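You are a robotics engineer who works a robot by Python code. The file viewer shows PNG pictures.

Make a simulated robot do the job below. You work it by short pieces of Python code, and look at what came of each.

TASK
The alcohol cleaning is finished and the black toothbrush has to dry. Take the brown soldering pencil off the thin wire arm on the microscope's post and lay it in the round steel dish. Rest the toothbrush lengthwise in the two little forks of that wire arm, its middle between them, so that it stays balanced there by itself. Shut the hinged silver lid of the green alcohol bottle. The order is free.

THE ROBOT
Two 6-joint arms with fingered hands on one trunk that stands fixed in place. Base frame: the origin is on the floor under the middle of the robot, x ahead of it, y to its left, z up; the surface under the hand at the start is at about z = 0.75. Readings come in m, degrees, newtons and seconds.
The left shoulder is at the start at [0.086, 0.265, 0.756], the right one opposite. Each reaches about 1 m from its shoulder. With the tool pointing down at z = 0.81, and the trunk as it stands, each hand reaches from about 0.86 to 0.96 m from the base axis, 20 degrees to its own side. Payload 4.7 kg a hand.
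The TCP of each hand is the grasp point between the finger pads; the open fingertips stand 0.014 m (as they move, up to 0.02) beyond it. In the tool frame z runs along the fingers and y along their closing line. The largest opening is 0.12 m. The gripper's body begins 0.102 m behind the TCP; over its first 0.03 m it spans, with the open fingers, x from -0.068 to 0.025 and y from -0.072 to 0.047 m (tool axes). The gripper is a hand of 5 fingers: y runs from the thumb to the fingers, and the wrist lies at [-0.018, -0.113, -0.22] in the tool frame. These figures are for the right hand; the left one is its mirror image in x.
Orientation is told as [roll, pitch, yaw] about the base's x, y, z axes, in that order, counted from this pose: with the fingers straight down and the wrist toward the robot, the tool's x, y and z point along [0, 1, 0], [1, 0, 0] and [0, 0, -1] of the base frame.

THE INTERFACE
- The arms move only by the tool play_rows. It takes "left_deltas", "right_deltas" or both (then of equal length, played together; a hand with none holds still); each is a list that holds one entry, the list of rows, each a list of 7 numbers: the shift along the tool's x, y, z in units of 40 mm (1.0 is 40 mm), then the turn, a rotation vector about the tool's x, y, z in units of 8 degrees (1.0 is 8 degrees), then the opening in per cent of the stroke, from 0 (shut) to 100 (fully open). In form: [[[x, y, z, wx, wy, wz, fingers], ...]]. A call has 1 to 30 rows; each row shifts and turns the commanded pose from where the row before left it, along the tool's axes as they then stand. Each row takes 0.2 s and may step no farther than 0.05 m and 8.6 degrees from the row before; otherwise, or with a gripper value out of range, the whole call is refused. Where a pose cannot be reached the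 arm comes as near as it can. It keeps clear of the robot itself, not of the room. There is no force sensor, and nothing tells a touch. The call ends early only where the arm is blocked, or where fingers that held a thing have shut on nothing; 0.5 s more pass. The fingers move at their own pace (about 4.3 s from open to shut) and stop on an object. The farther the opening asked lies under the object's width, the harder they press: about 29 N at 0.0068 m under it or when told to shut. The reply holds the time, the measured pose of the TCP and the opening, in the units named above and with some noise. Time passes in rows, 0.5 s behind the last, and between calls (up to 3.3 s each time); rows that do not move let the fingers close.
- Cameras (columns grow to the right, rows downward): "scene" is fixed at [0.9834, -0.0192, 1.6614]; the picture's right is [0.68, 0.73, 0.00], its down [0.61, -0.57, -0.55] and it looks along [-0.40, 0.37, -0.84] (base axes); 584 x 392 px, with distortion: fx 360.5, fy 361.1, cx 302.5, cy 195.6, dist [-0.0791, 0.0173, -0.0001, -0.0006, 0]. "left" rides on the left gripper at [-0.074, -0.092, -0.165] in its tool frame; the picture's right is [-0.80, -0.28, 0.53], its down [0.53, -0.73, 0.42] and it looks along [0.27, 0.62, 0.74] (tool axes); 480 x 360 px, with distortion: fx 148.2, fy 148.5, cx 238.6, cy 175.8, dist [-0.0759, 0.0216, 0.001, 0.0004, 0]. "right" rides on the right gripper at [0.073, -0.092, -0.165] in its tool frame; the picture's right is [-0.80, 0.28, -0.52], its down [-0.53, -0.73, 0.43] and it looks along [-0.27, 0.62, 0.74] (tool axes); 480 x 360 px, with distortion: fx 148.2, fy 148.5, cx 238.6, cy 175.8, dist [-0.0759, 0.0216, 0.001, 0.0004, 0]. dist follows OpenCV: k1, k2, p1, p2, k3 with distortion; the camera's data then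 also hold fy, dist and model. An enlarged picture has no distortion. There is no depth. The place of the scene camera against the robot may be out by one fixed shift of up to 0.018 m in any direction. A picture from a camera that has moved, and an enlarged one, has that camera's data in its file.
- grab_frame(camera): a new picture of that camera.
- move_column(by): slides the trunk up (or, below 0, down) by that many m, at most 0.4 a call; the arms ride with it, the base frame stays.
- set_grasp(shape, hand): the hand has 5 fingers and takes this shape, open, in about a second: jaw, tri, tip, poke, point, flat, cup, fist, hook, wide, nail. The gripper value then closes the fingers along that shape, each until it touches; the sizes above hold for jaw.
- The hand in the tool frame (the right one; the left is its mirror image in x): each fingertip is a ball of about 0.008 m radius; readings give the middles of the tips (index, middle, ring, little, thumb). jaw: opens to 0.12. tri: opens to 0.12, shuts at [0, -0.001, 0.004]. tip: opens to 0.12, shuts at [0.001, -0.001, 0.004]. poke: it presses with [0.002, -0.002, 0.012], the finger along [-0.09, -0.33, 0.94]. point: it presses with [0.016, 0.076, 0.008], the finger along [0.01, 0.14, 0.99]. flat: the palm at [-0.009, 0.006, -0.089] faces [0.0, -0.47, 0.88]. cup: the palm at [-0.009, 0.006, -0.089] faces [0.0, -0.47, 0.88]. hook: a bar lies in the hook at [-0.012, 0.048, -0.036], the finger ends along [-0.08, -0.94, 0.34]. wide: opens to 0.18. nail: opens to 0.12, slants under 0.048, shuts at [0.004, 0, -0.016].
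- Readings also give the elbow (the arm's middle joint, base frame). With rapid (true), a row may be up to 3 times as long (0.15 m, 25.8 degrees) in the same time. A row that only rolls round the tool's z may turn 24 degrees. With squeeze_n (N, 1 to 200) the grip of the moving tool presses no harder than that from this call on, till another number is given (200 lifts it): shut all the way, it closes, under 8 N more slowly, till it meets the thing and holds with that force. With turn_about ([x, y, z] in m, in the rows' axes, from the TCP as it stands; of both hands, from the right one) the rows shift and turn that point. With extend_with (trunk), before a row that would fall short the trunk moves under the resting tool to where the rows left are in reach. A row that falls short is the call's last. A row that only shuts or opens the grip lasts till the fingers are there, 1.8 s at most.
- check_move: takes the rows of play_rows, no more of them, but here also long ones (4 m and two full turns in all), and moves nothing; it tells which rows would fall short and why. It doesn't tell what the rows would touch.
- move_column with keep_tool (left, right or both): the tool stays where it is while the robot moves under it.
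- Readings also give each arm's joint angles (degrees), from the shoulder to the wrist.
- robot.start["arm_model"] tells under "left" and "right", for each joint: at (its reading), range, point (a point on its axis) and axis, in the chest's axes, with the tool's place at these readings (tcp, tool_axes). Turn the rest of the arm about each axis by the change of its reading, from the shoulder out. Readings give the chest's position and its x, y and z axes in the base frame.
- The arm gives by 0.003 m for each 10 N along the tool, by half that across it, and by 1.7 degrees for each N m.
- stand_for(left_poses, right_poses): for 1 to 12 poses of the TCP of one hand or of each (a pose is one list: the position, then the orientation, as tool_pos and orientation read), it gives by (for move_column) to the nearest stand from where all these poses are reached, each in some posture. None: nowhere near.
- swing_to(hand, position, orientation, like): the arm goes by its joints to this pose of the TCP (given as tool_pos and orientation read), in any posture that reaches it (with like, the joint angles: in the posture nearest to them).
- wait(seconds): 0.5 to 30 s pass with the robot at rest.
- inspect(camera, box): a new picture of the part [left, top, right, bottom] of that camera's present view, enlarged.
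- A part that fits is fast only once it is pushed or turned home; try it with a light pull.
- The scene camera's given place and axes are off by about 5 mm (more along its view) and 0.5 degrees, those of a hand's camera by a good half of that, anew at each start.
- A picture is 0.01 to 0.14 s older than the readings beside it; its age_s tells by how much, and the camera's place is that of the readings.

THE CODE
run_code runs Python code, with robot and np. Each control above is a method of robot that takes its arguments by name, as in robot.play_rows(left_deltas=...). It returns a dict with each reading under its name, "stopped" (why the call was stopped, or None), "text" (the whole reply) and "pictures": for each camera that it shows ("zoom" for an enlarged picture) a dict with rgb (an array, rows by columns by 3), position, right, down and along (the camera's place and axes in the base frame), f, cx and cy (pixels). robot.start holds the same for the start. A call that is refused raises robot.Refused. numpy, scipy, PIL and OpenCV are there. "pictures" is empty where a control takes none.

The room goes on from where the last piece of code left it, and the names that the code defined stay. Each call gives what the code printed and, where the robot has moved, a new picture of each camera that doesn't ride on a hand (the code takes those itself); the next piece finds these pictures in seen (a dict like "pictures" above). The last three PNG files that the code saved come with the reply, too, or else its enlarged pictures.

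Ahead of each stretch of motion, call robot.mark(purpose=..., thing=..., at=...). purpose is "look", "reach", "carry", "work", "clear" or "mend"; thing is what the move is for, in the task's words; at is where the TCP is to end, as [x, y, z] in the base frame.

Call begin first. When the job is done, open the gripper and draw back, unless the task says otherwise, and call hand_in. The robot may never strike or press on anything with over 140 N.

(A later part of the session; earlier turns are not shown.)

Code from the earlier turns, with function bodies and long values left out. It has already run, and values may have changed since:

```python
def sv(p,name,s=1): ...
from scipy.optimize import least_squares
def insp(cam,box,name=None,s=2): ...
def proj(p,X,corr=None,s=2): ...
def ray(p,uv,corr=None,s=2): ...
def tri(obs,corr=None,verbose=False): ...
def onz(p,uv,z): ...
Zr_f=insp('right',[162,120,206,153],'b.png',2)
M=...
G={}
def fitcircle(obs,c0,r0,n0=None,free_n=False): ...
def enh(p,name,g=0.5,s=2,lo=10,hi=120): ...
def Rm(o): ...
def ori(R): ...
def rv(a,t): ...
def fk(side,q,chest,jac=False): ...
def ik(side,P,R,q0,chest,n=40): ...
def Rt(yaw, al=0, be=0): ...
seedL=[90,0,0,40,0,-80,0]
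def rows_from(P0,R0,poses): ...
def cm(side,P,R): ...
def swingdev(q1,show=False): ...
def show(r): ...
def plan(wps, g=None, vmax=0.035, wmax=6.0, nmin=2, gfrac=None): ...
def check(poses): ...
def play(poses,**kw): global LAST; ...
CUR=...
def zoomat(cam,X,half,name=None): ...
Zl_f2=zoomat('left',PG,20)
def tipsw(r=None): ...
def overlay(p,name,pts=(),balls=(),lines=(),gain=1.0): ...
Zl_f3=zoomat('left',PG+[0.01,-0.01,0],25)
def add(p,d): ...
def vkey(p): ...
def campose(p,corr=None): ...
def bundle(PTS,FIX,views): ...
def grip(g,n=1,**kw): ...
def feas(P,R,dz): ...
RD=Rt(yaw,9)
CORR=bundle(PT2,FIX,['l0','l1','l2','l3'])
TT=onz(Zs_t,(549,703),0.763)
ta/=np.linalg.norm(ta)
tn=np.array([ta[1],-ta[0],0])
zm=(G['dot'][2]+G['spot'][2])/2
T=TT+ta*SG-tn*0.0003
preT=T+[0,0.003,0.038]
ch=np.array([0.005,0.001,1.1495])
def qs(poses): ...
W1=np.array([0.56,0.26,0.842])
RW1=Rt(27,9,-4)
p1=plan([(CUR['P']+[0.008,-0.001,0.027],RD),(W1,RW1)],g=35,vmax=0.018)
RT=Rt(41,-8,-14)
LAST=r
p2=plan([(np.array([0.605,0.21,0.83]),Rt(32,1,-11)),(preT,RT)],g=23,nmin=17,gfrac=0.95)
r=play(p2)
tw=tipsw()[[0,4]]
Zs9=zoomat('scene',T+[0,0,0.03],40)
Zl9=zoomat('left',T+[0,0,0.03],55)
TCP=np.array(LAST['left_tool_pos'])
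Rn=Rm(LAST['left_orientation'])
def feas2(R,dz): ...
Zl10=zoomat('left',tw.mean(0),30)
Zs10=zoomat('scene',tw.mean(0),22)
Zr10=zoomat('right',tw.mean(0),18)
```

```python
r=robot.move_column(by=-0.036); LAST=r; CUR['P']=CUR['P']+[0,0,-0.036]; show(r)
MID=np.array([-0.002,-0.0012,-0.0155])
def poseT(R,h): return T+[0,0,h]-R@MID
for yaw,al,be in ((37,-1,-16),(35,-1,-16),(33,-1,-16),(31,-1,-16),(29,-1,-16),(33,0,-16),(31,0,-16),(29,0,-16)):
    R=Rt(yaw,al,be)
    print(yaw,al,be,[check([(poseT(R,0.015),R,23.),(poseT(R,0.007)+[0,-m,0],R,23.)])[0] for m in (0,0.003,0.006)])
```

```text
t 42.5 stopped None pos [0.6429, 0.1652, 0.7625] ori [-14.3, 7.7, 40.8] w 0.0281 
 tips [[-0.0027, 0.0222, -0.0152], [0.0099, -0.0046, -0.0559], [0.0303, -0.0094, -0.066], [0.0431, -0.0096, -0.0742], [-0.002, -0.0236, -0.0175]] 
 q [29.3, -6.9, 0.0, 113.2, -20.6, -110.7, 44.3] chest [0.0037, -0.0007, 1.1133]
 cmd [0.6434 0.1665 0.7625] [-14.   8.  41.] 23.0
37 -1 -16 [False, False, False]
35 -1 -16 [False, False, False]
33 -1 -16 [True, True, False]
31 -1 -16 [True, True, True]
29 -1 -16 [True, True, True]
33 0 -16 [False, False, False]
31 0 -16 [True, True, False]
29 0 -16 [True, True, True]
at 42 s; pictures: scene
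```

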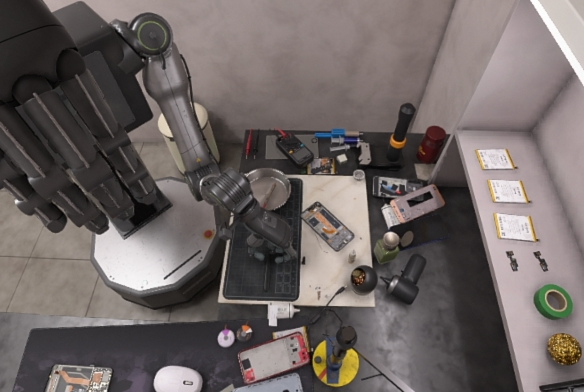

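```python
RT=Rt(31,-0.7,-16)
PT=poseT(RT,0.0112)
r=play(plan([(PT,RT)],g=21,vmax=0.006,wmax=3.5))
def look_T(n1='a.png',n2='b.png',X=None):
    global tw,Za,Zb
    tw=tipsw()[[0,4]]; print((tw-T)@np.array([ta,tn,[0,0,1]]).T); X=tw.mean(0) if X is None else X
    Za=zoomat('scene',X,26); overlay(Za,n1,[T],tw,gain=2.0)
    Zb=zoomat('left',X,36); overlay(Zb,n2,[T,G['ttail']],tw,gain=2.2)
look_T()
```

```text
t 43.9 stopped None pos [0.6471, 0.1626, 0.7568] ori [-15.9, 0.7, 30.9] w 0.0256 
 tips [[-0.0031, 0.0206, -0.0149], [0.0099, -0.0046, -0.0559], [0.0294, -0.0083, -0.0664], [0.0431, -0.0096, -0.0742], [-0.002, -0.022, -0.0172]] 
 q [24.9, -8.2, 0.0, 116.0, -18.2, -100.9, 35.0] chest [0.004, -0.0006, 1.1133]
 cmd [0.6455 0.162  0.7563] [-16.    0.7  31. ] 21.0
[[-0.0073  0.0224  0.0112]
 [ 0.0048 -0.0185  0.0136]]
at 44 s; pictures: scene, a.png, b.png
```

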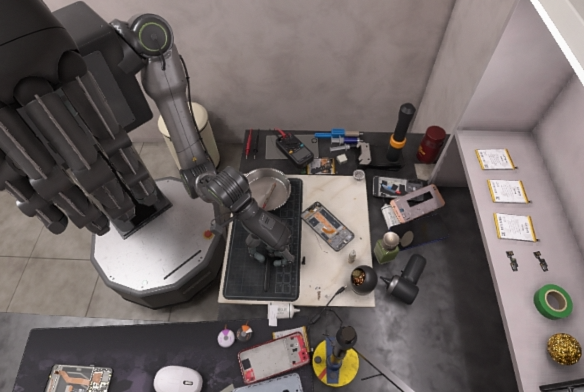

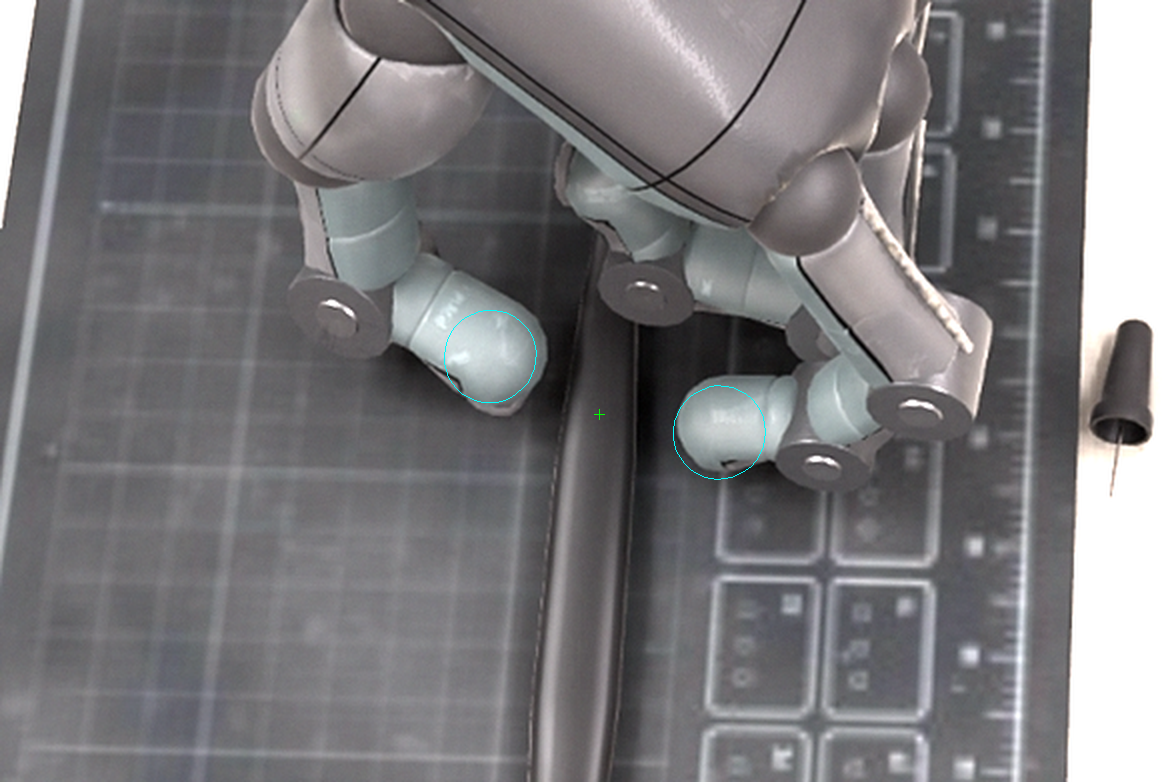

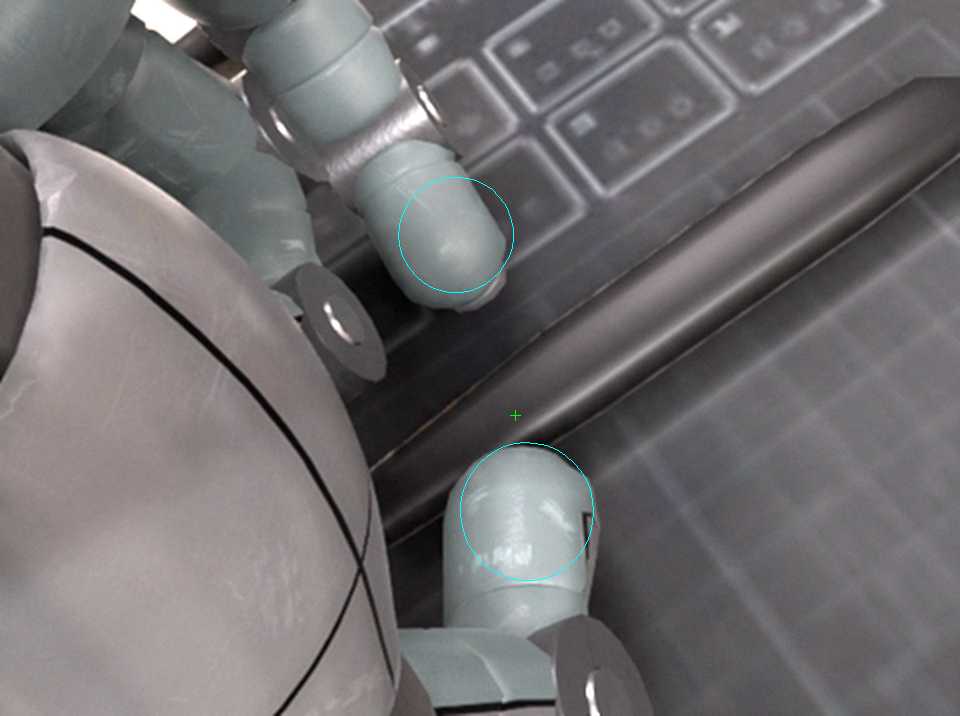

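```python
PT2_=PT+[0,0,-0.0035]-tn*0.001
r=play([((PT+PT2_)/2,RT,21.),(PT2_,RT,21.)])
look_T()
```

```text
t 45.0 stopped None pos [0.6439, 0.1634, 0.7528] ori [-16.0, 0.8, 30.9] w 0.0255 
 tips [[-0.0031, 0.0206, -0.0149], [0.0099, -0.0046, -0.0559], [0.0294, -0.0083, -0.0664], [0.0431, -0.0096, -0.0742], [-0.002, -0.022, -0.0172]] 
 q [24.4, -8.4, 0.0, 116.0, -18.4, -100.2, 34.9] chest [0.004, -0.0007, 1.1133]
 cmd [0.6448 0.1613 0.7528] [-16.    0.7  31. ] 21.0
[[-0.0044  0.0207  0.0072]
 [ 0.0076 -0.0202  0.0097]]
at 45 s; pictures: scene, a.png, b.png
```

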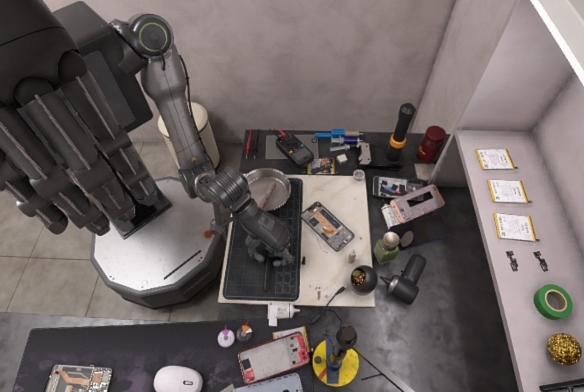

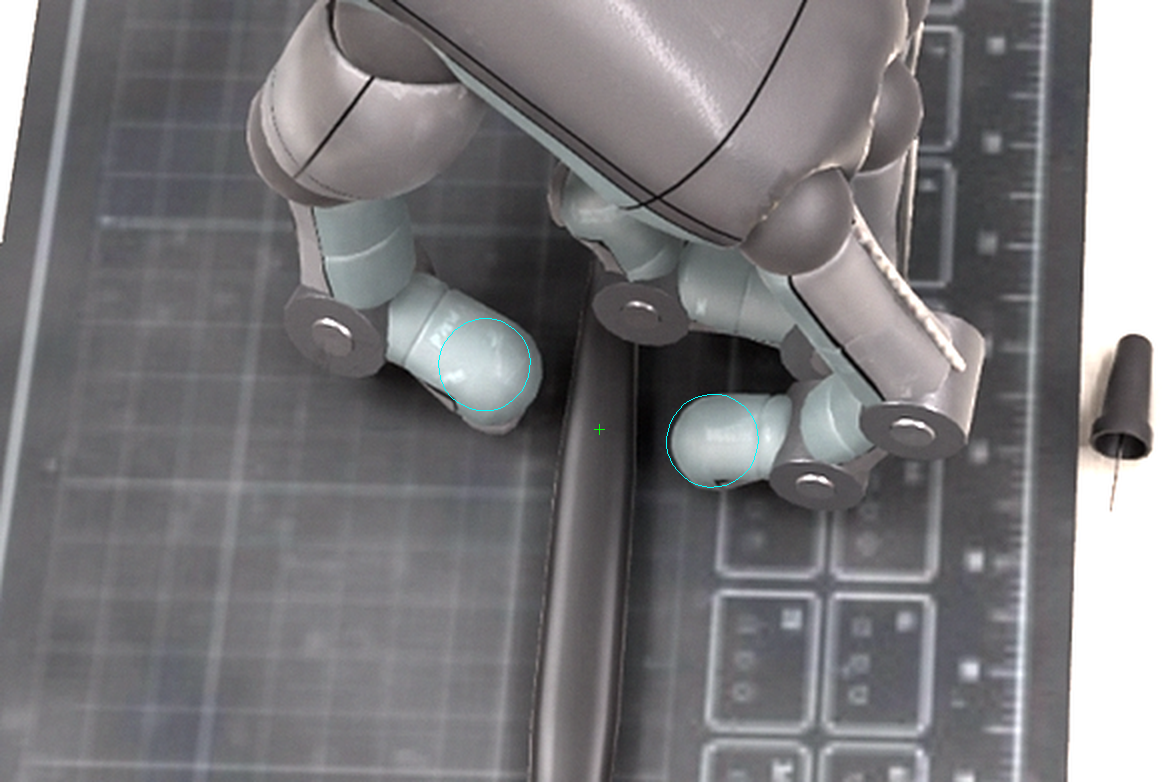

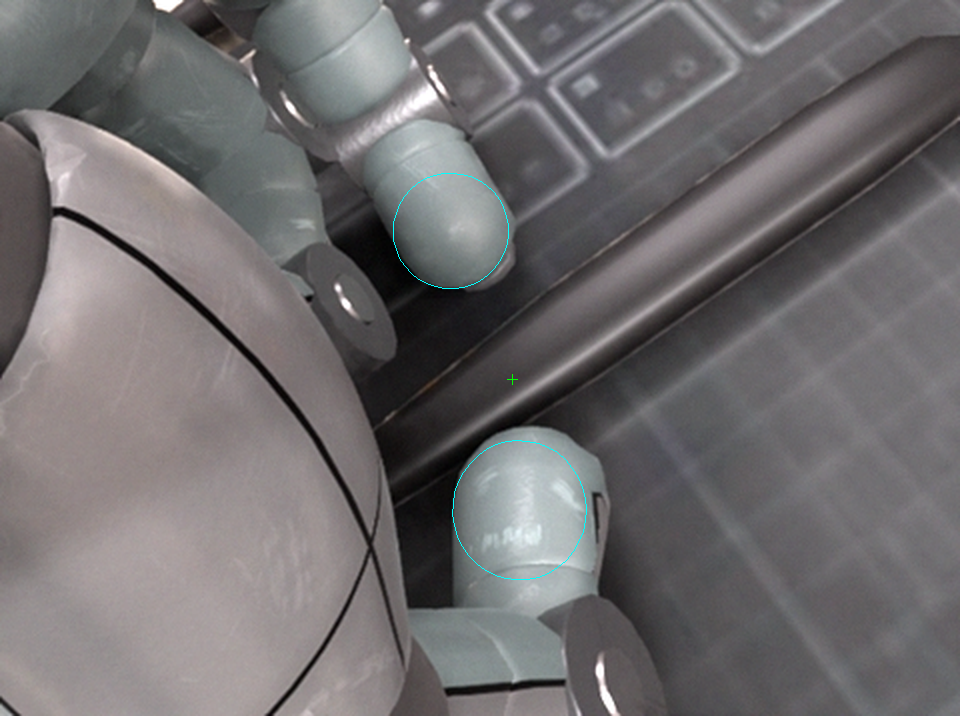

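```python
PT3=PT2_+[0,0,-0.002]
r=play([(PT3,RT,21.)]); print(r['chest axes'])
look_T()
```

```text
t 45.6 stopped None pos [0.6438, 0.1636, 0.7526] ori [-16.0, 0.5, 30.8] w 0.0254 
 tips [[-0.0031, 0.0206, -0.0149], [0.0099, -0.0046, -0.0559], [0.0294, -0.0083, -0.0664], [0.0431, -0.0096, -0.0742], [-0.002, -0.022, -0.0172]] 
 q [24.3, -8.4, 0.0, 116.0, -18.3, -99.9, 34.8] chest [0.0036, -0.0009, 1.1134]
 cmd [0.6448 0.1613 0.7508] [-16.    0.7  31. ] 21.0
[[1.0, -0.0001, -0.004], [0.0001, 1.0, -0.0002], [0.004, 0.0002, 1.0]]
[[-0.0042  0.0207  0.0071]
 [ 0.0079 -0.0202  0.0094]]
at 46 s; pictures: scene, a.png, b.png
```

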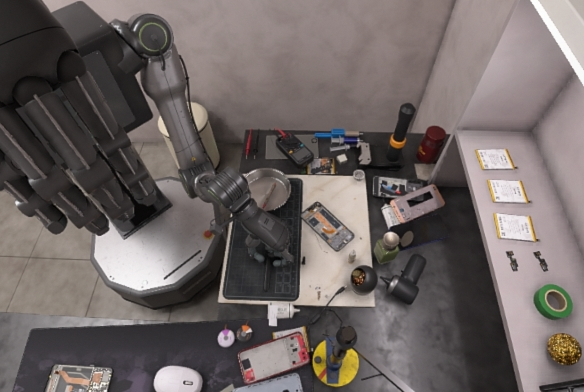

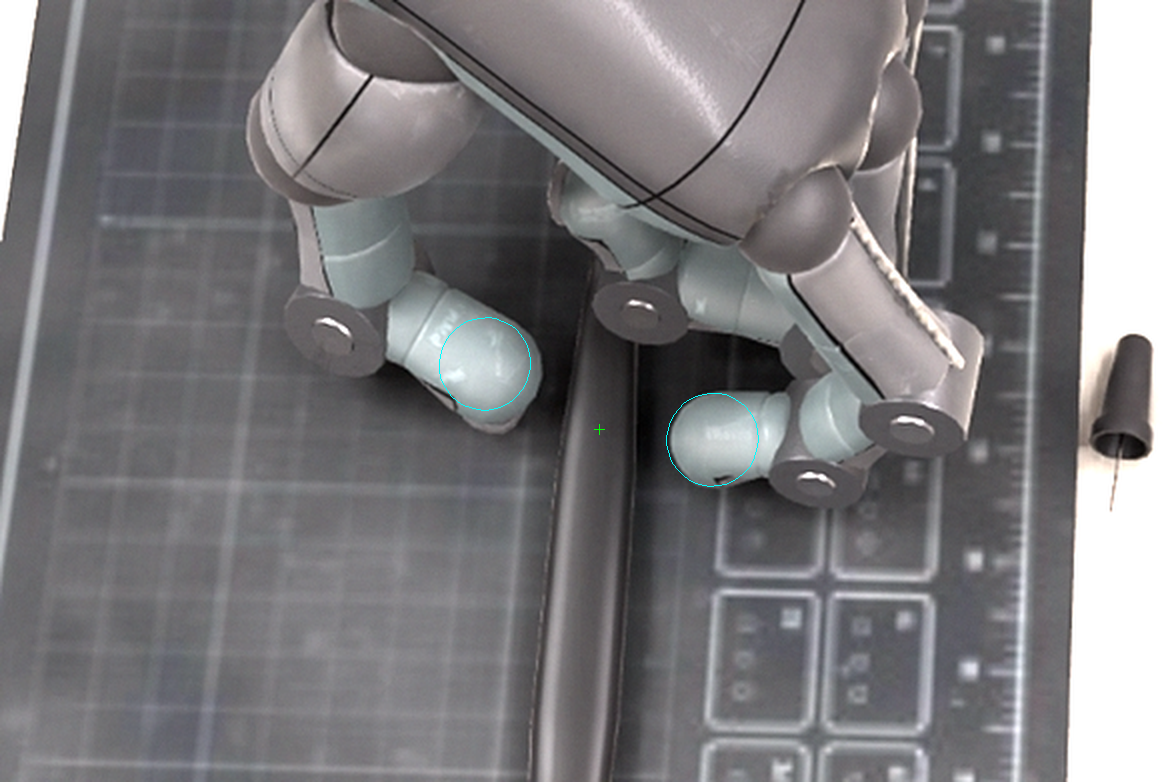

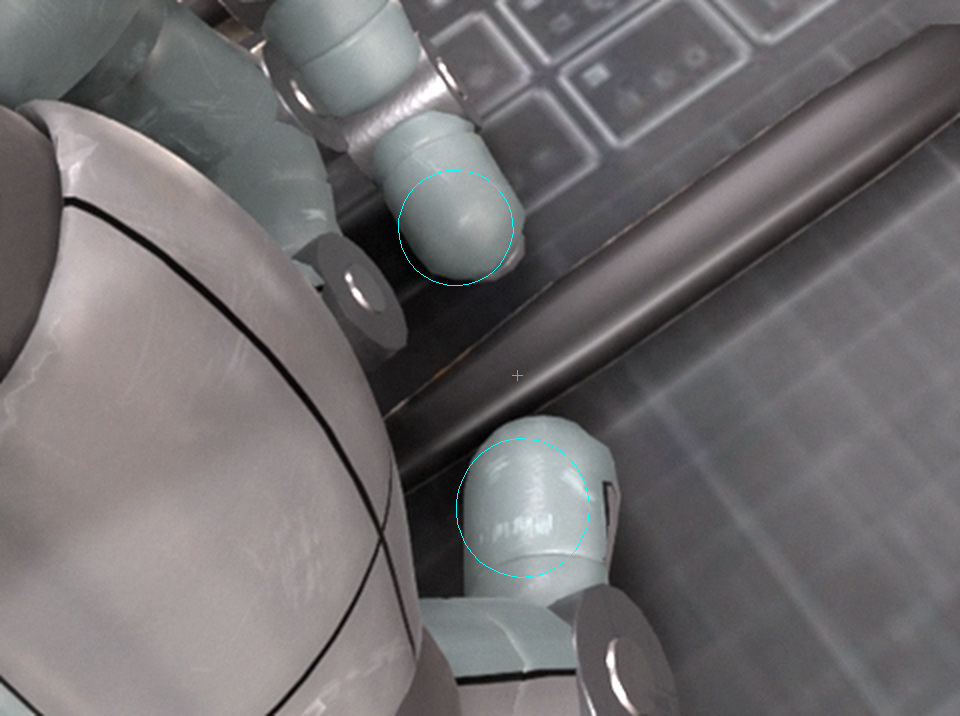

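```python
PT4=PT3+[0,0,0.0006]
r=play([(PT4,RT,0.),(PT4,RT,0.),(PT4,RT,0.),(PT4,RT,0.),(PT4,RT,0.),(PT4,RT,0.),(PT4,RT,0.)],squeeze_n=6)
look_T()
```

```text
t 48.4 stopped None pos [0.6441, 0.1626, 0.7509] ori [-16.0, 0.7, 31.1] w 0.0081 
 tips [[-0.004, 0.0104, -0.0149], [0.0105, -0.0023, -0.0702], [0.0294, -0.0064, -0.077], [0.0437, -0.0058, -0.0842], [-0.0034, -0.016, -0.0166]] 
 q [24.3, -8.4, 0.0, 115.9, -18.4, -100.1, 34.9] chest [0.0035, -0.0007, 1.1133]
 cmd [0.6448 0.1613 0.7514] [-16.    0.7  31. ] 0.0
[[-0.0034  0.0102  0.0057]
 [ 0.0039 -0.0152  0.0075]]
at 48 s; pictures: scene, a.png, b.png
```

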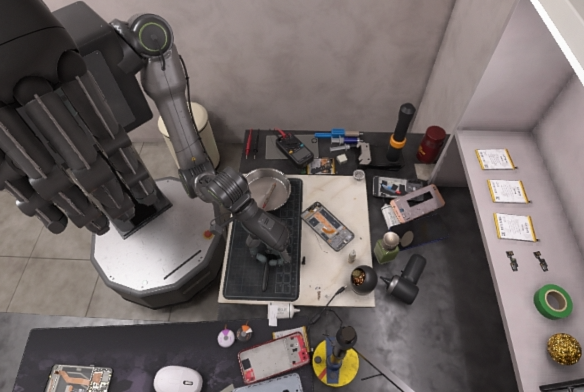

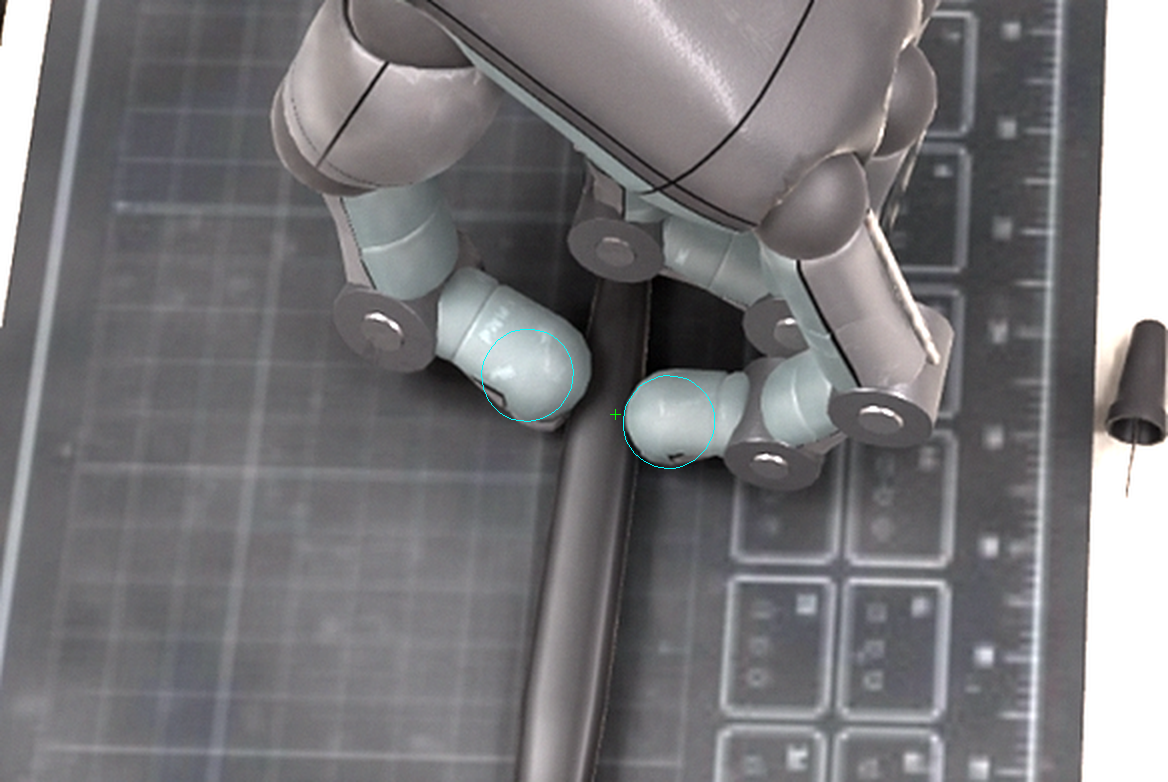

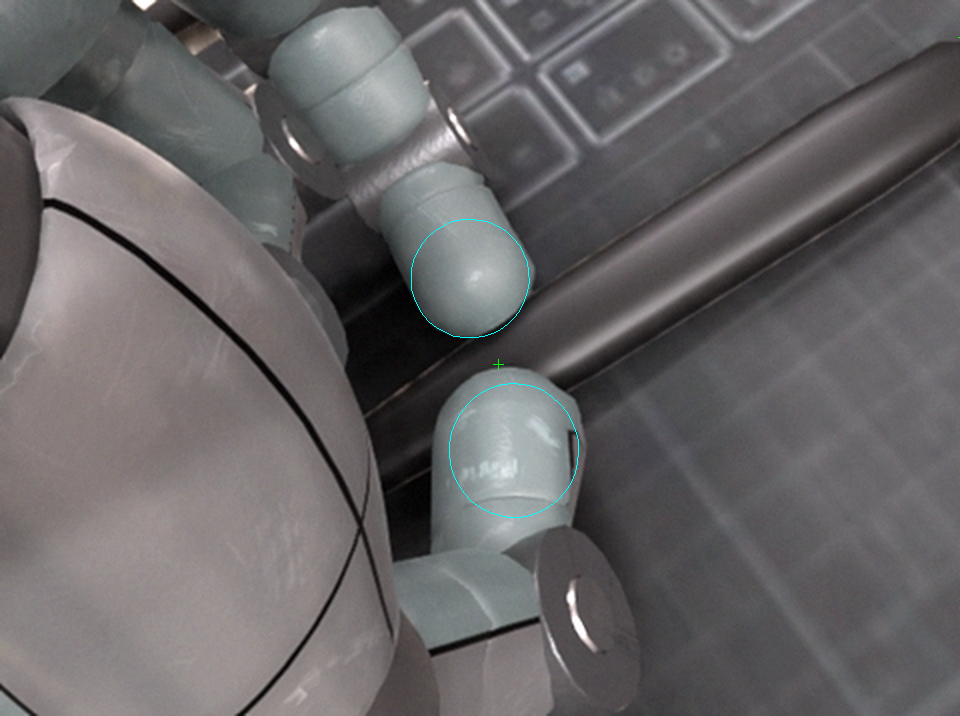

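```python
FM=(G['f1_far']+G['f1_near']+G['f2_far']+G['f2_near'])/4; print(FM)
robot.mark(purpose='carry',thing='black toothbrush',at=[float(x) for x in FM+[0,0,-0.012]])
r=play([(PT4+[0,0,z],RT,0.) for z in (0.004,0.011,0.019,0.027,0.035,0.04)])
tw=tipsw()[[0,4]]
Za=zoomat('scene',tw.mean(0),46); overlay(Za,'a.png',[],[],gain=2.0)
Zb=zoomat('left',tw.mean(0),70); overlay(Zb,'b.png',[],[],gain=2.2)
```

```text
[0.8783 0.1333 0.9266]
t 50.1 stopped None pos [0.6441, 0.1605, 0.7908] ori [-16.0, 0.7, 31.1] w 0.0064 
 tips [[-0.0046, 0.01, -0.0152], [0.0097, -0.0039, -0.0644], [0.029, -0.0069, -0.0728], [0.0443, -0.0082, -0.0808], [-0.0034, -0.016, -0.0166]] 
 q [28.4, -7.4, 0.0, 118.5, -18.2, -106.6, 34.9] chest [0.0041, -0.0007, 1.1133]
 cmd [0.6448 0.1613 0.7914] [-16.    0.7  31. ] 0.0
at 50 s; pictures: scene, a.png, b.png
```

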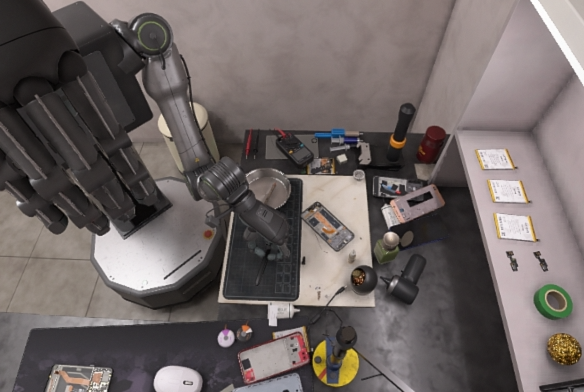

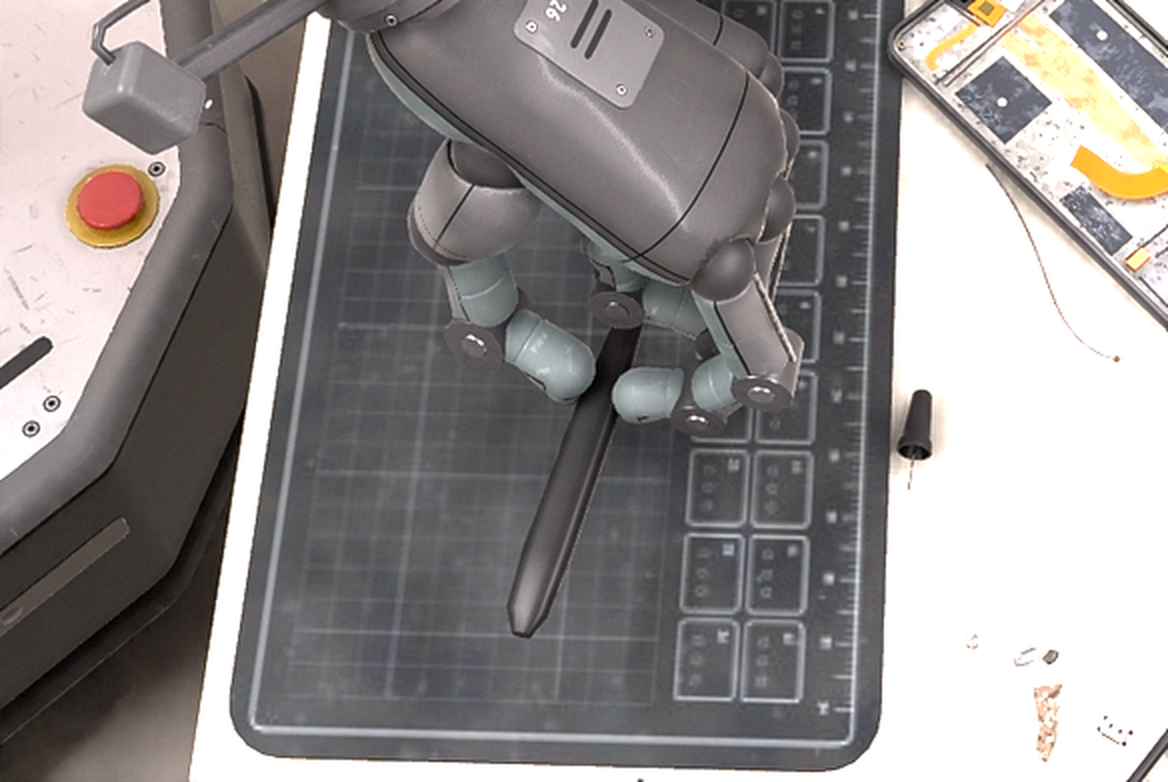

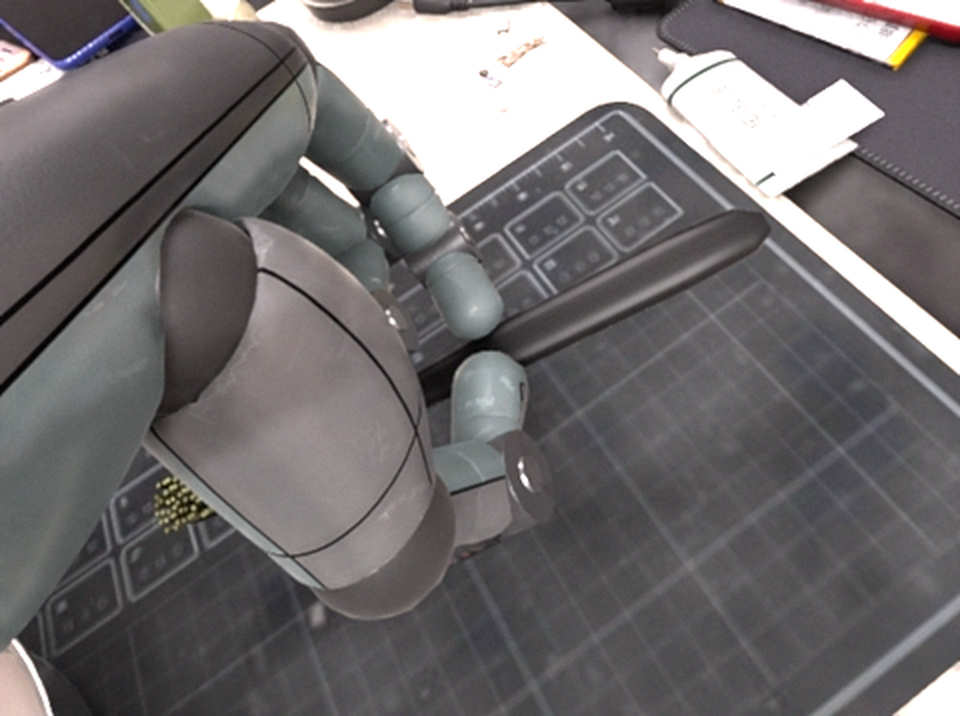

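```python
TCP=np.array(LAST['left_tool_pos']); Rn=Rm(LAST['left_orientation'])
X,e=tri([(Za,(522,633)),(Zb,(767,221))],verbose=True); print('tail',X,e,(X-TCP)@Rn)
for k in ('thead','theadb'):
    G[k]=tri(M[k]); print(k,(G[k]-TT)@np.array([ta,tn,[0,0,1]]).T)
Za1=zoomat('scene',(X+tw.mean(0))/2,24); enh(Za1,'a.png',0.9,hi=130)
Zb1=zoomat('left',X*0.55+tw.mean(0)*0.45,30); enh(Zb1,'b.png',0.9,hi=120)
Zc1=zoomat('right',tw.mean(0),26); enh(Zc1,'c.png',0.9,hi=130)
Zb_hold0=Zb; TCP_h0=TCP; R_h0=Rn
```

```text
tail [0.6849 0.095  0.8071] [1.1097 1.1097] [-0.0787  0.0009  0.0056]
thead [ 0.1784 -0.0004  0.0084]
theadb [ 0.1511 -0.0002  0.0097]
at 50 s; pictures: a.png, b.png, c.png
```

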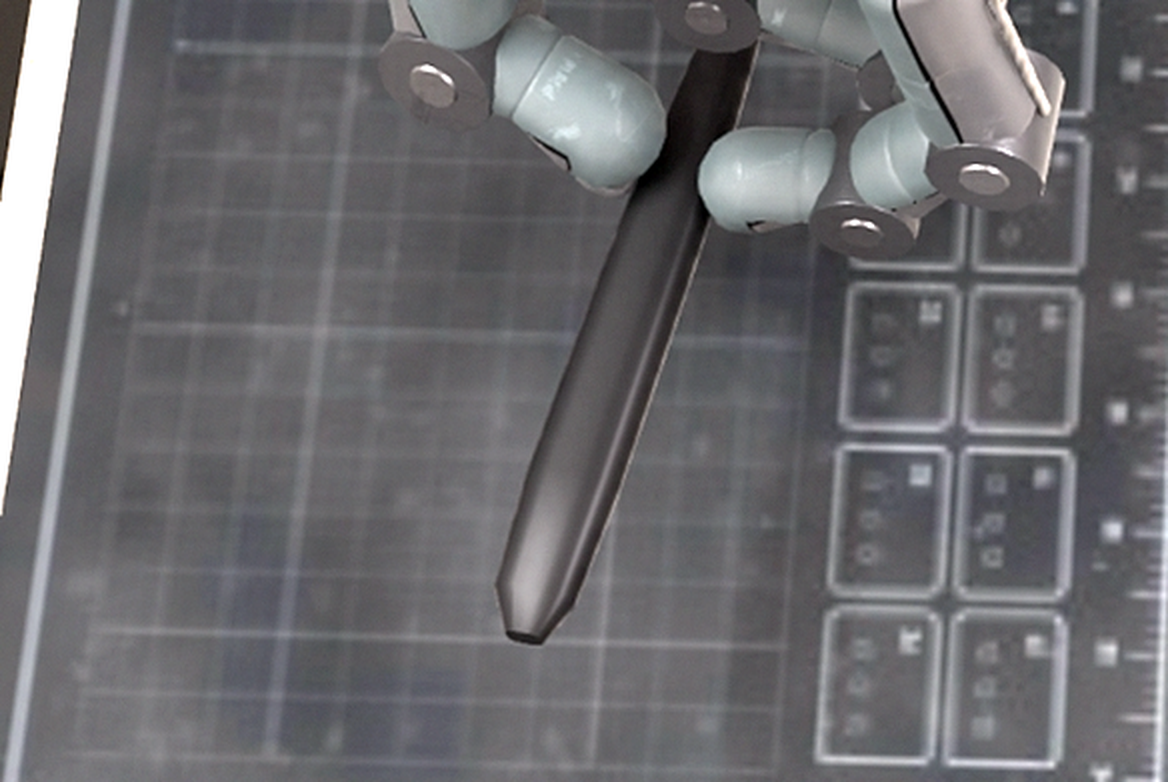

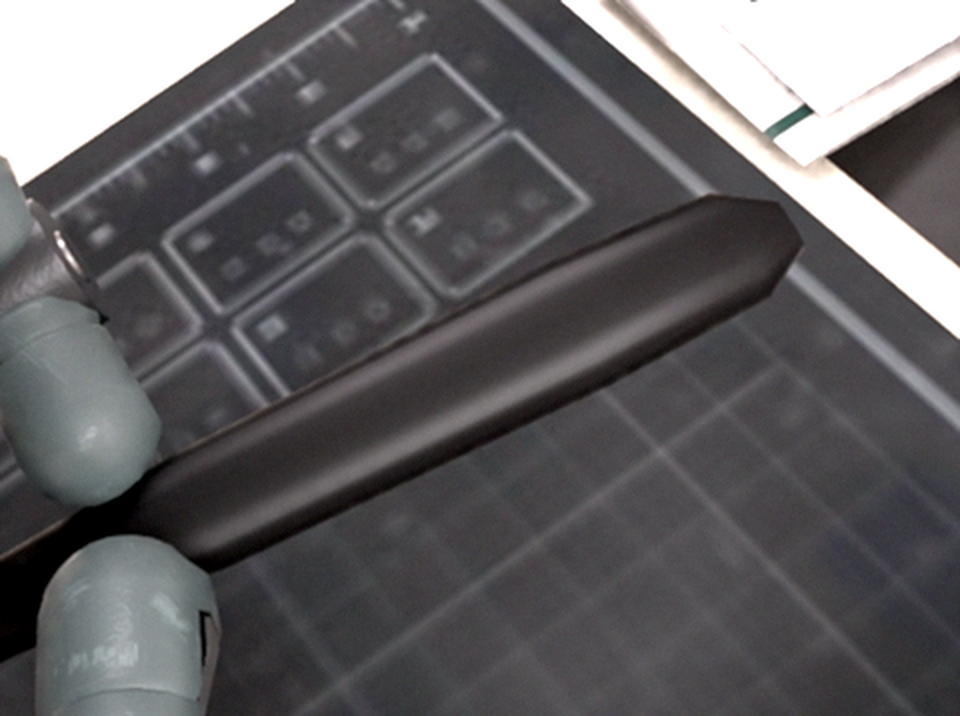

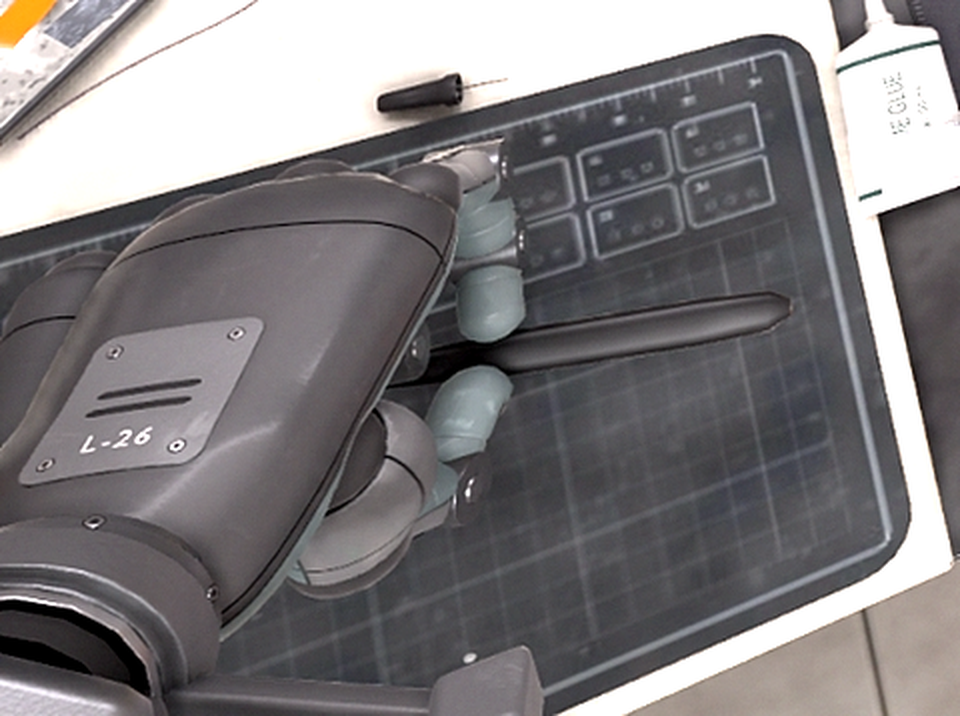

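```python
def reg(key,obs,sp=0.0015,sr=0.1):
    # obs: (picture, world point, pixel)
    for p,_,_ in obs: p['vk']=key
    def f(v):
        c=dict(CORR); c[key]=v; r=[]
        for p,X,uv in obs: r+=list((proj(p,X,c)-uv)/max(1.5,p['f']/500))
        return np.r_[r,v[:3]/sp,v[3:]/np.radians(sr)]
    s=least_squares(f,np.zeros(6),x_scale=0.001); CORR[key]=s.x; print(key,(s.x[:3]*1000).round(1),np.degrees(s.x[3:]).round(2),'res',s.fun[:-6].round(1))
C={k:onz(Za1,uv,zm) for k,uv in dict(a=(815,760),b=(1050,765),c=(1057,613),d=(824,607)).items()}
reg('l4',[(Zb1,C['a'],(590,202)),(Zb1,C['b'],(434,53)),(Zb1,C['c'],(305,142)),(Zb1,C['d'],(453,298)),(Zb,G['spot'],(319,614))])
reg('r4',[(Zc1,C['a'],(775,204)),(Zc1,C['b'],(754,103)),(Zc1,C['c'],(668,120)),(Zc1,C['d'],(688,221)),(Zc1,G['ncap'],(377,102))],0.003,0.3)
tail,e=tri([(Za1,(524,638)),(Zb1,(792,224)),(Zc1,(791,307))],verbose=True); print('tail',tail,e)
def lineplane(p,uv1,uv2):
    o,d1=ray(p,uv1);_,d2=ray(p,uv2); n=np.cross(d1,d2); n/=np.linalg.norm(n); return n,n@o
pl=[lineplane(Za1,(524,638),(655,245)),lineplane(Zb1,(792,224),(230,500)),lineplane(Zc1,(791,307),(545,346))]
Nn=np.array([p[0] for p in pl]); u=np.linalg.svd(Nn)[2][-1]; u*=np.sign(u@ta); print('axis',u,'yaw',np.degrees(np.arctan2(u[1],u[0]))-90,'pitch',np.degrees(np.arcsin(u[2])),np.linalg.svd(Nn)[1])
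for i,j in ((0,1),(0,2),(1,2)):
    w=np.cross(Nn[i],Nn[j]); w/=np.linalg.norm(w)*np.sign(w@ta); print(w)
o,d=ray(Zb,(157,505)); Lh=np.linalg.norm(G['thead']-G['ttail']); b=d@(o-tail); t=-b+np.sqrt(b*b-((o-tail)@(o-tail)-Lh**2)); head=o+t*d; print('head tip',head,'rise vs tail',head[2]-tail[2],'on mat',G['thead'][2]-G['ttail'][2],np.degrees(np.arctan2((head-tail)[1],(head-tail)[0]))-90)
th,e1=tri([(Za1,(608,130)),(Zb1,(124,620)),(Zc1,(473,398))],verbose=True); ix,e2=tri([(Za1,(750,180)),(Zb1,(82,432)),(Zc1,(490,312))],verbose=True); print('tips',th,e1,ix,e2,tw)
print('grip s',(th-tail)@u,(ix-tail)@u)
```

```text
l4 [-1.   0.2  0.2] [-0.01  0.01  0.08] res [ 0.3 -1.  -0.2  0.4  0.7  0.1 -0.1  1.2 -1.2 -1. ]
r4 [ 1.3  0.7 -1. ] [-0.11  0.03 -0.07] res [-1.  -2.5 -0.9 -1.2  1.4  2.3  1.2  2.9 -0.6 -1.5]
tail [0.6846 0.0948 0.8058] [0.8191 0.1692 0.9232]
axis [-0.5405  0.8393 -0.0575] yaw 32.78204739716787 pitch -3.2953444217497445 [1.663  0.4842 0.0071]
[-0.5433  0.8376 -0.0569]
[-0.5388  0.842  -0.0282]
[-0.5335  0.8423 -0.0773]
head tip [0.589  0.2453 0.8012] rise vs tail -0.004643133598724591 on mat 0.01073049997904163 32.4269333418363
tips [0.631  0.1564 0.8087] [0.7354 0.7578 1.2936] [0.6523 0.1678 0.8069] [0.3675 0.3729 0.5975] [[0.6529 0.1656 0.8066]
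 [0.6299 0.1535 0.8079]]
grip s 0.0805378285693554 0.07864082796981837
at 50 s; pictures: none, as the robot has not moved
```

```python
F1=(G['f1_far']+G['f1_near'])/2; F2=(G['f2_far']+G['f2_near'])/2
ax=F1-F2; ax[2]=0; print(np.linalg.norm(ax)); ax/=np.linalg.norm(ax); nx=np.array([ax[1],-ax[0],0]); YAWF=np.degrees(np.arctan2(nx[1],nx[0])); BF=np.array([ax,nx,[0,0,1]]).T; print(YAWF,FM)
ring=fitcircle([(Zl_f2,[(315,100),(500,186),(697,75),(400,168),(620,158)]),(Zr_f,[(686,218),(760,312),(890,275)]),(Zl_f3,[(512,115),(640,207),(570,190)])],[.93,.115,.92],.016); print('ring',(ring[0]-FM)@BF,ring[1:], 'post top',(G['posttop']-FM)@BF)
tail_t=(tail-CUR['P'])@CUR['R']
RP=rv([0,0,1],np.radians(YAWF-32.6))@RT
tail_goal=FM-ax*0.086; tail_goal[2]=0.930
PP=tail_goal-RP@tail_t; print(PP,ori(RP))
hov=PP+[0,0,0.022]-nx*0.004
wps=[(CUR['P']+[0.05,-0.015,0.06],rv([0,0,1],np.radians(2))@RT),(hov-nx*0.06+ax*0.02+[0,0,0.004],RP),(hov,RP)]
poses=plan(wps,vmax=0.021); print(len(poses),check(poses)[1].split('\n')[0])
head_t=(head-CUR['P'])@CUR['R']
for P,R,g in poses[8:]: print(((P+R@tail_t-FM)@BF).round(3),((P+R@head_t-FM)@BF).round(3))
robot.mark(purpose='carry',thing='black toothbrush',at=[float(x) for x in PP])
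r=play(poses)
tw=tipsw()[[0,4]]
Za=zoomat('scene',tw.mean(0)-ax*0.02,40); enh(Za,'a.png',0.8,hi=170)
Zb=zoomat('left',tw.mean(0),70); enh(Zb,'b.png',0.8,hi=150)
Zc=zoomat('right',tw.mean(0),26); enh(Zc,'c.png',0.8,hi=150)
```

```text
0.04967361142297404
41.25346235316873 [0.8783 0.1333 0.9266]
ring [-0.0519  0.0275 -0.009 ] (np.float64(0.014066597704533867), array([0., 0., 1.]), np.float64(1.0748989047787678)) post top [-0.0513  0.0277  0.1546]
[0.8856 0.1284 0.9156] [-16.       0.7     39.6535]
21 every row is in reach
[ 0.023 -0.123 -0.03 ] [ 0.201 -0.107 -0.035]
[ 0.007 -0.115 -0.015] [ 0.185 -0.102 -0.02 ]
[-0.009 -0.107 -0.001] [ 0.169 -0.096 -0.006]
[-0.025 -0.098  0.011] [ 0.153 -0.09   0.007]
[-0.04  -0.088  0.021] [ 0.138 -0.082  0.016]
[-0.054 -0.076  0.027] [ 0.124 -0.074  0.023]
[-0.067 -0.063  0.029] [ 0.112 -0.063  0.025]
[-0.075 -0.048  0.029] [ 0.103 -0.048  0.025]
[-0.08  -0.034  0.029] [ 0.098 -0.033  0.024]
[-0.083 -0.021  0.028] [ 0.096 -0.02   0.023]
[-0.085 -0.012  0.027] [ 0.094 -0.011  0.022]
[-0.086 -0.006  0.026] [ 0.093 -0.005  0.021]
[-0.086 -0.004  0.025] [ 0.092 -0.003  0.021]
t 54.6 stopped None pos [0.8828, 0.1266, 0.9371] ori [-16.0, 0.7, 39.7] w 0.005 
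 tips [[-0.0046, 0.01, -0.0152], [0.0099, -0.0045, -0.0654], [0.0301, -0.007, -0.0737], [0.0428, -0.0076, -0.0799], [-0.0034, -0.016, -0.0166]] 
 q [66.7, 4.0, 0.0, 66.4, -10.0, -96.6, 57.0] chest [0.006, 0.0003, 1.1136]
 cmd [0.8826 0.1258 0.9376] [-16.       0.7     39.6535] 0.0
at 55 s; pictures: scene, a.png, b.png, c.png
```

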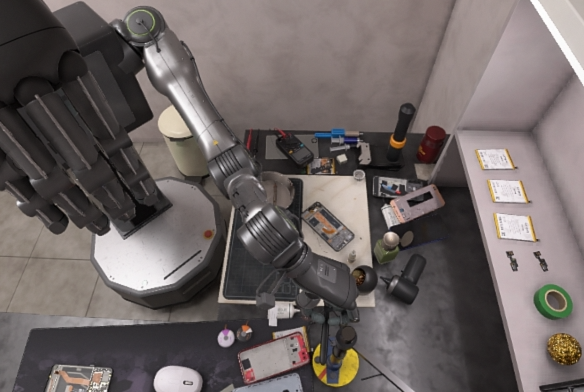

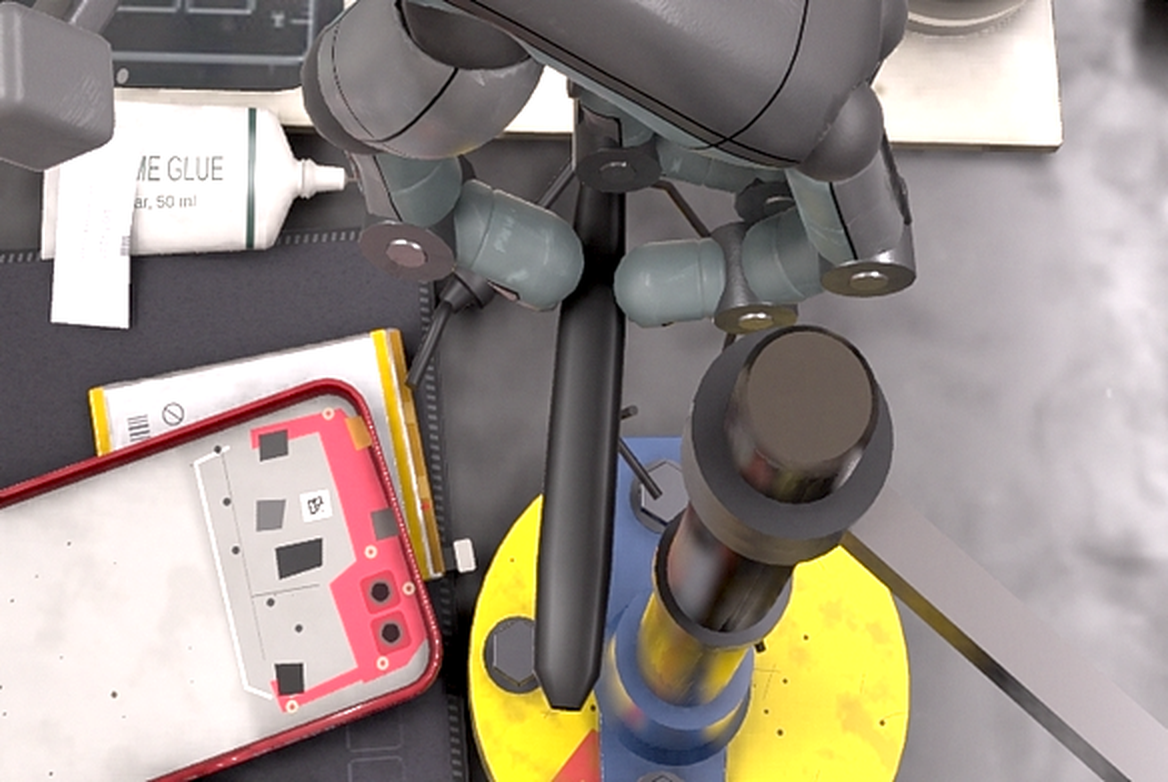

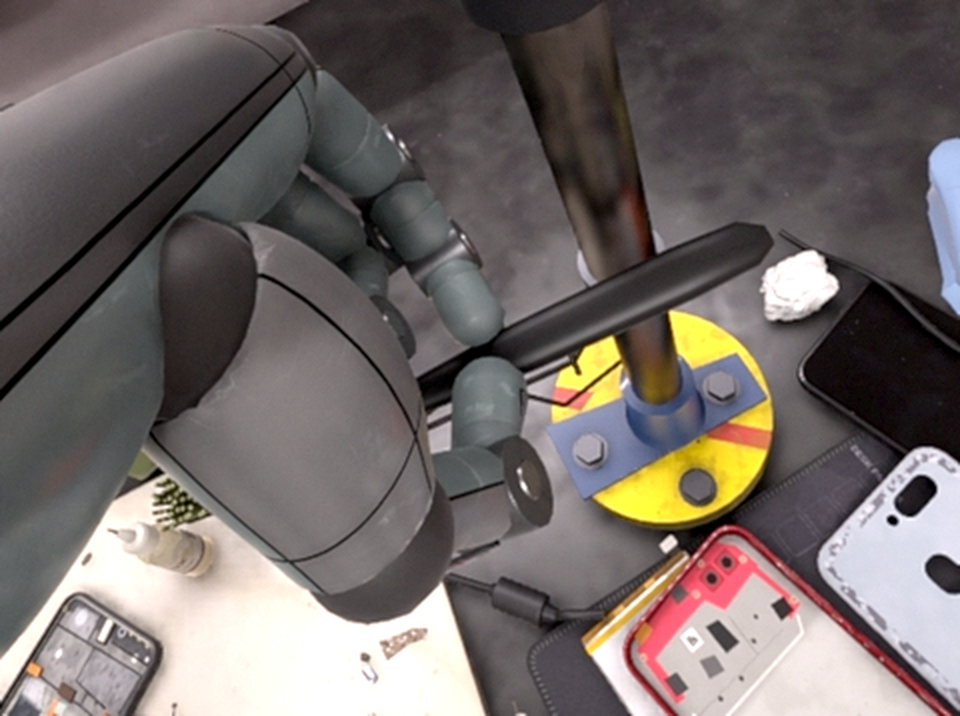

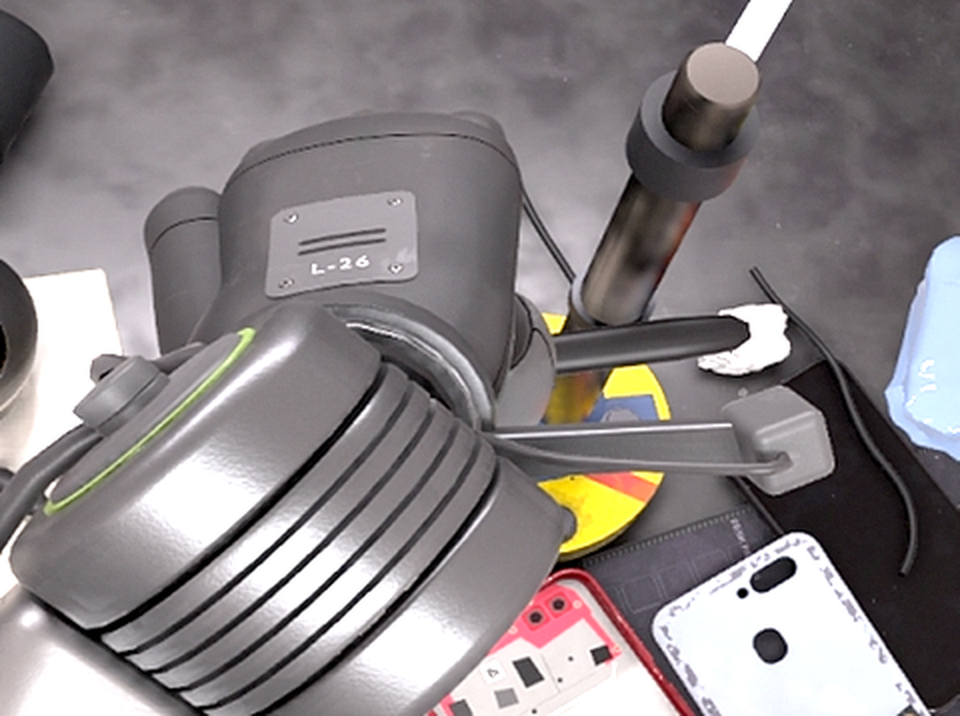

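```python
reg('l5',[(Zb,G['bolt1'],(590,450)),(Zb,G['bolt2'],(699,487)),(Zb,G['bolt3'],(720,385)),(Zb,G['f2_near'],(577,371)),(Zb,G['flux'],(109,530))])
tail,e=tri([(Za,(566,708)),(Zb,(770,234))],verbose=True); print('tail',(tail-FM)@BF,e)
pl=[lineplane(Za,(566,708),(590,330)),lineplane(Zb,(770,234),(530,342))]
u=np.cross(pl[0][0],pl[1][0]); u/=np.linalg.norm(u)*np.sign(u@ax); print('axis in fork frame',u@BF)
o,d=ray(Zb,(153,503)); b=d@(o-tail); t=-b+np.sqrt(b*b-((o-tail)@(o-tail)-Lh**2)); head=o+t*d; print('head',(head-FM)@BF)
print((tw-FM)@BF)
Zb2=zoomat('left',head-ax*0.008,14); Zb2['vk']='l5'; enh(Zb2,'a.png',0.7,hi=170)
Zb3=zoomat('left',(tail+2*tw.mean(0))/3,36); Zb3['vk']='l5'; overlay(Zb3,'b.png',[G[k] for k in ('f1_far','f1_near','f2_far','f2_near')],gain=2.2)
Za3=zoomat('scene',(tail+2*tw.mean(0))/3,28); overlay(Za3,'c.png',[G[k] for k in ('f1_far','f1_near','f2_far','f2_near')],gain=2.2)
```

```text
l5 [-1.1  1.  -0.1] [ 0.03 -0.06  0.01] res [-0.8 -1.2 -0.8 -0.2  0.8 -0.   0.4  0.8 -0.1  0.3]
tail [-0.0844 -0.0042  0.0242] [0.3963 0.3963]
axis in fork frame [ 0.9998  0.0063 -0.0176]
head [ 0.094  -0.0012  0.0215]
[[-0.0085  0.0091  0.0262]
 [-0.0063 -0.0168  0.0276]]
at 55 s; pictures: a.png, b.png, c.png
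```

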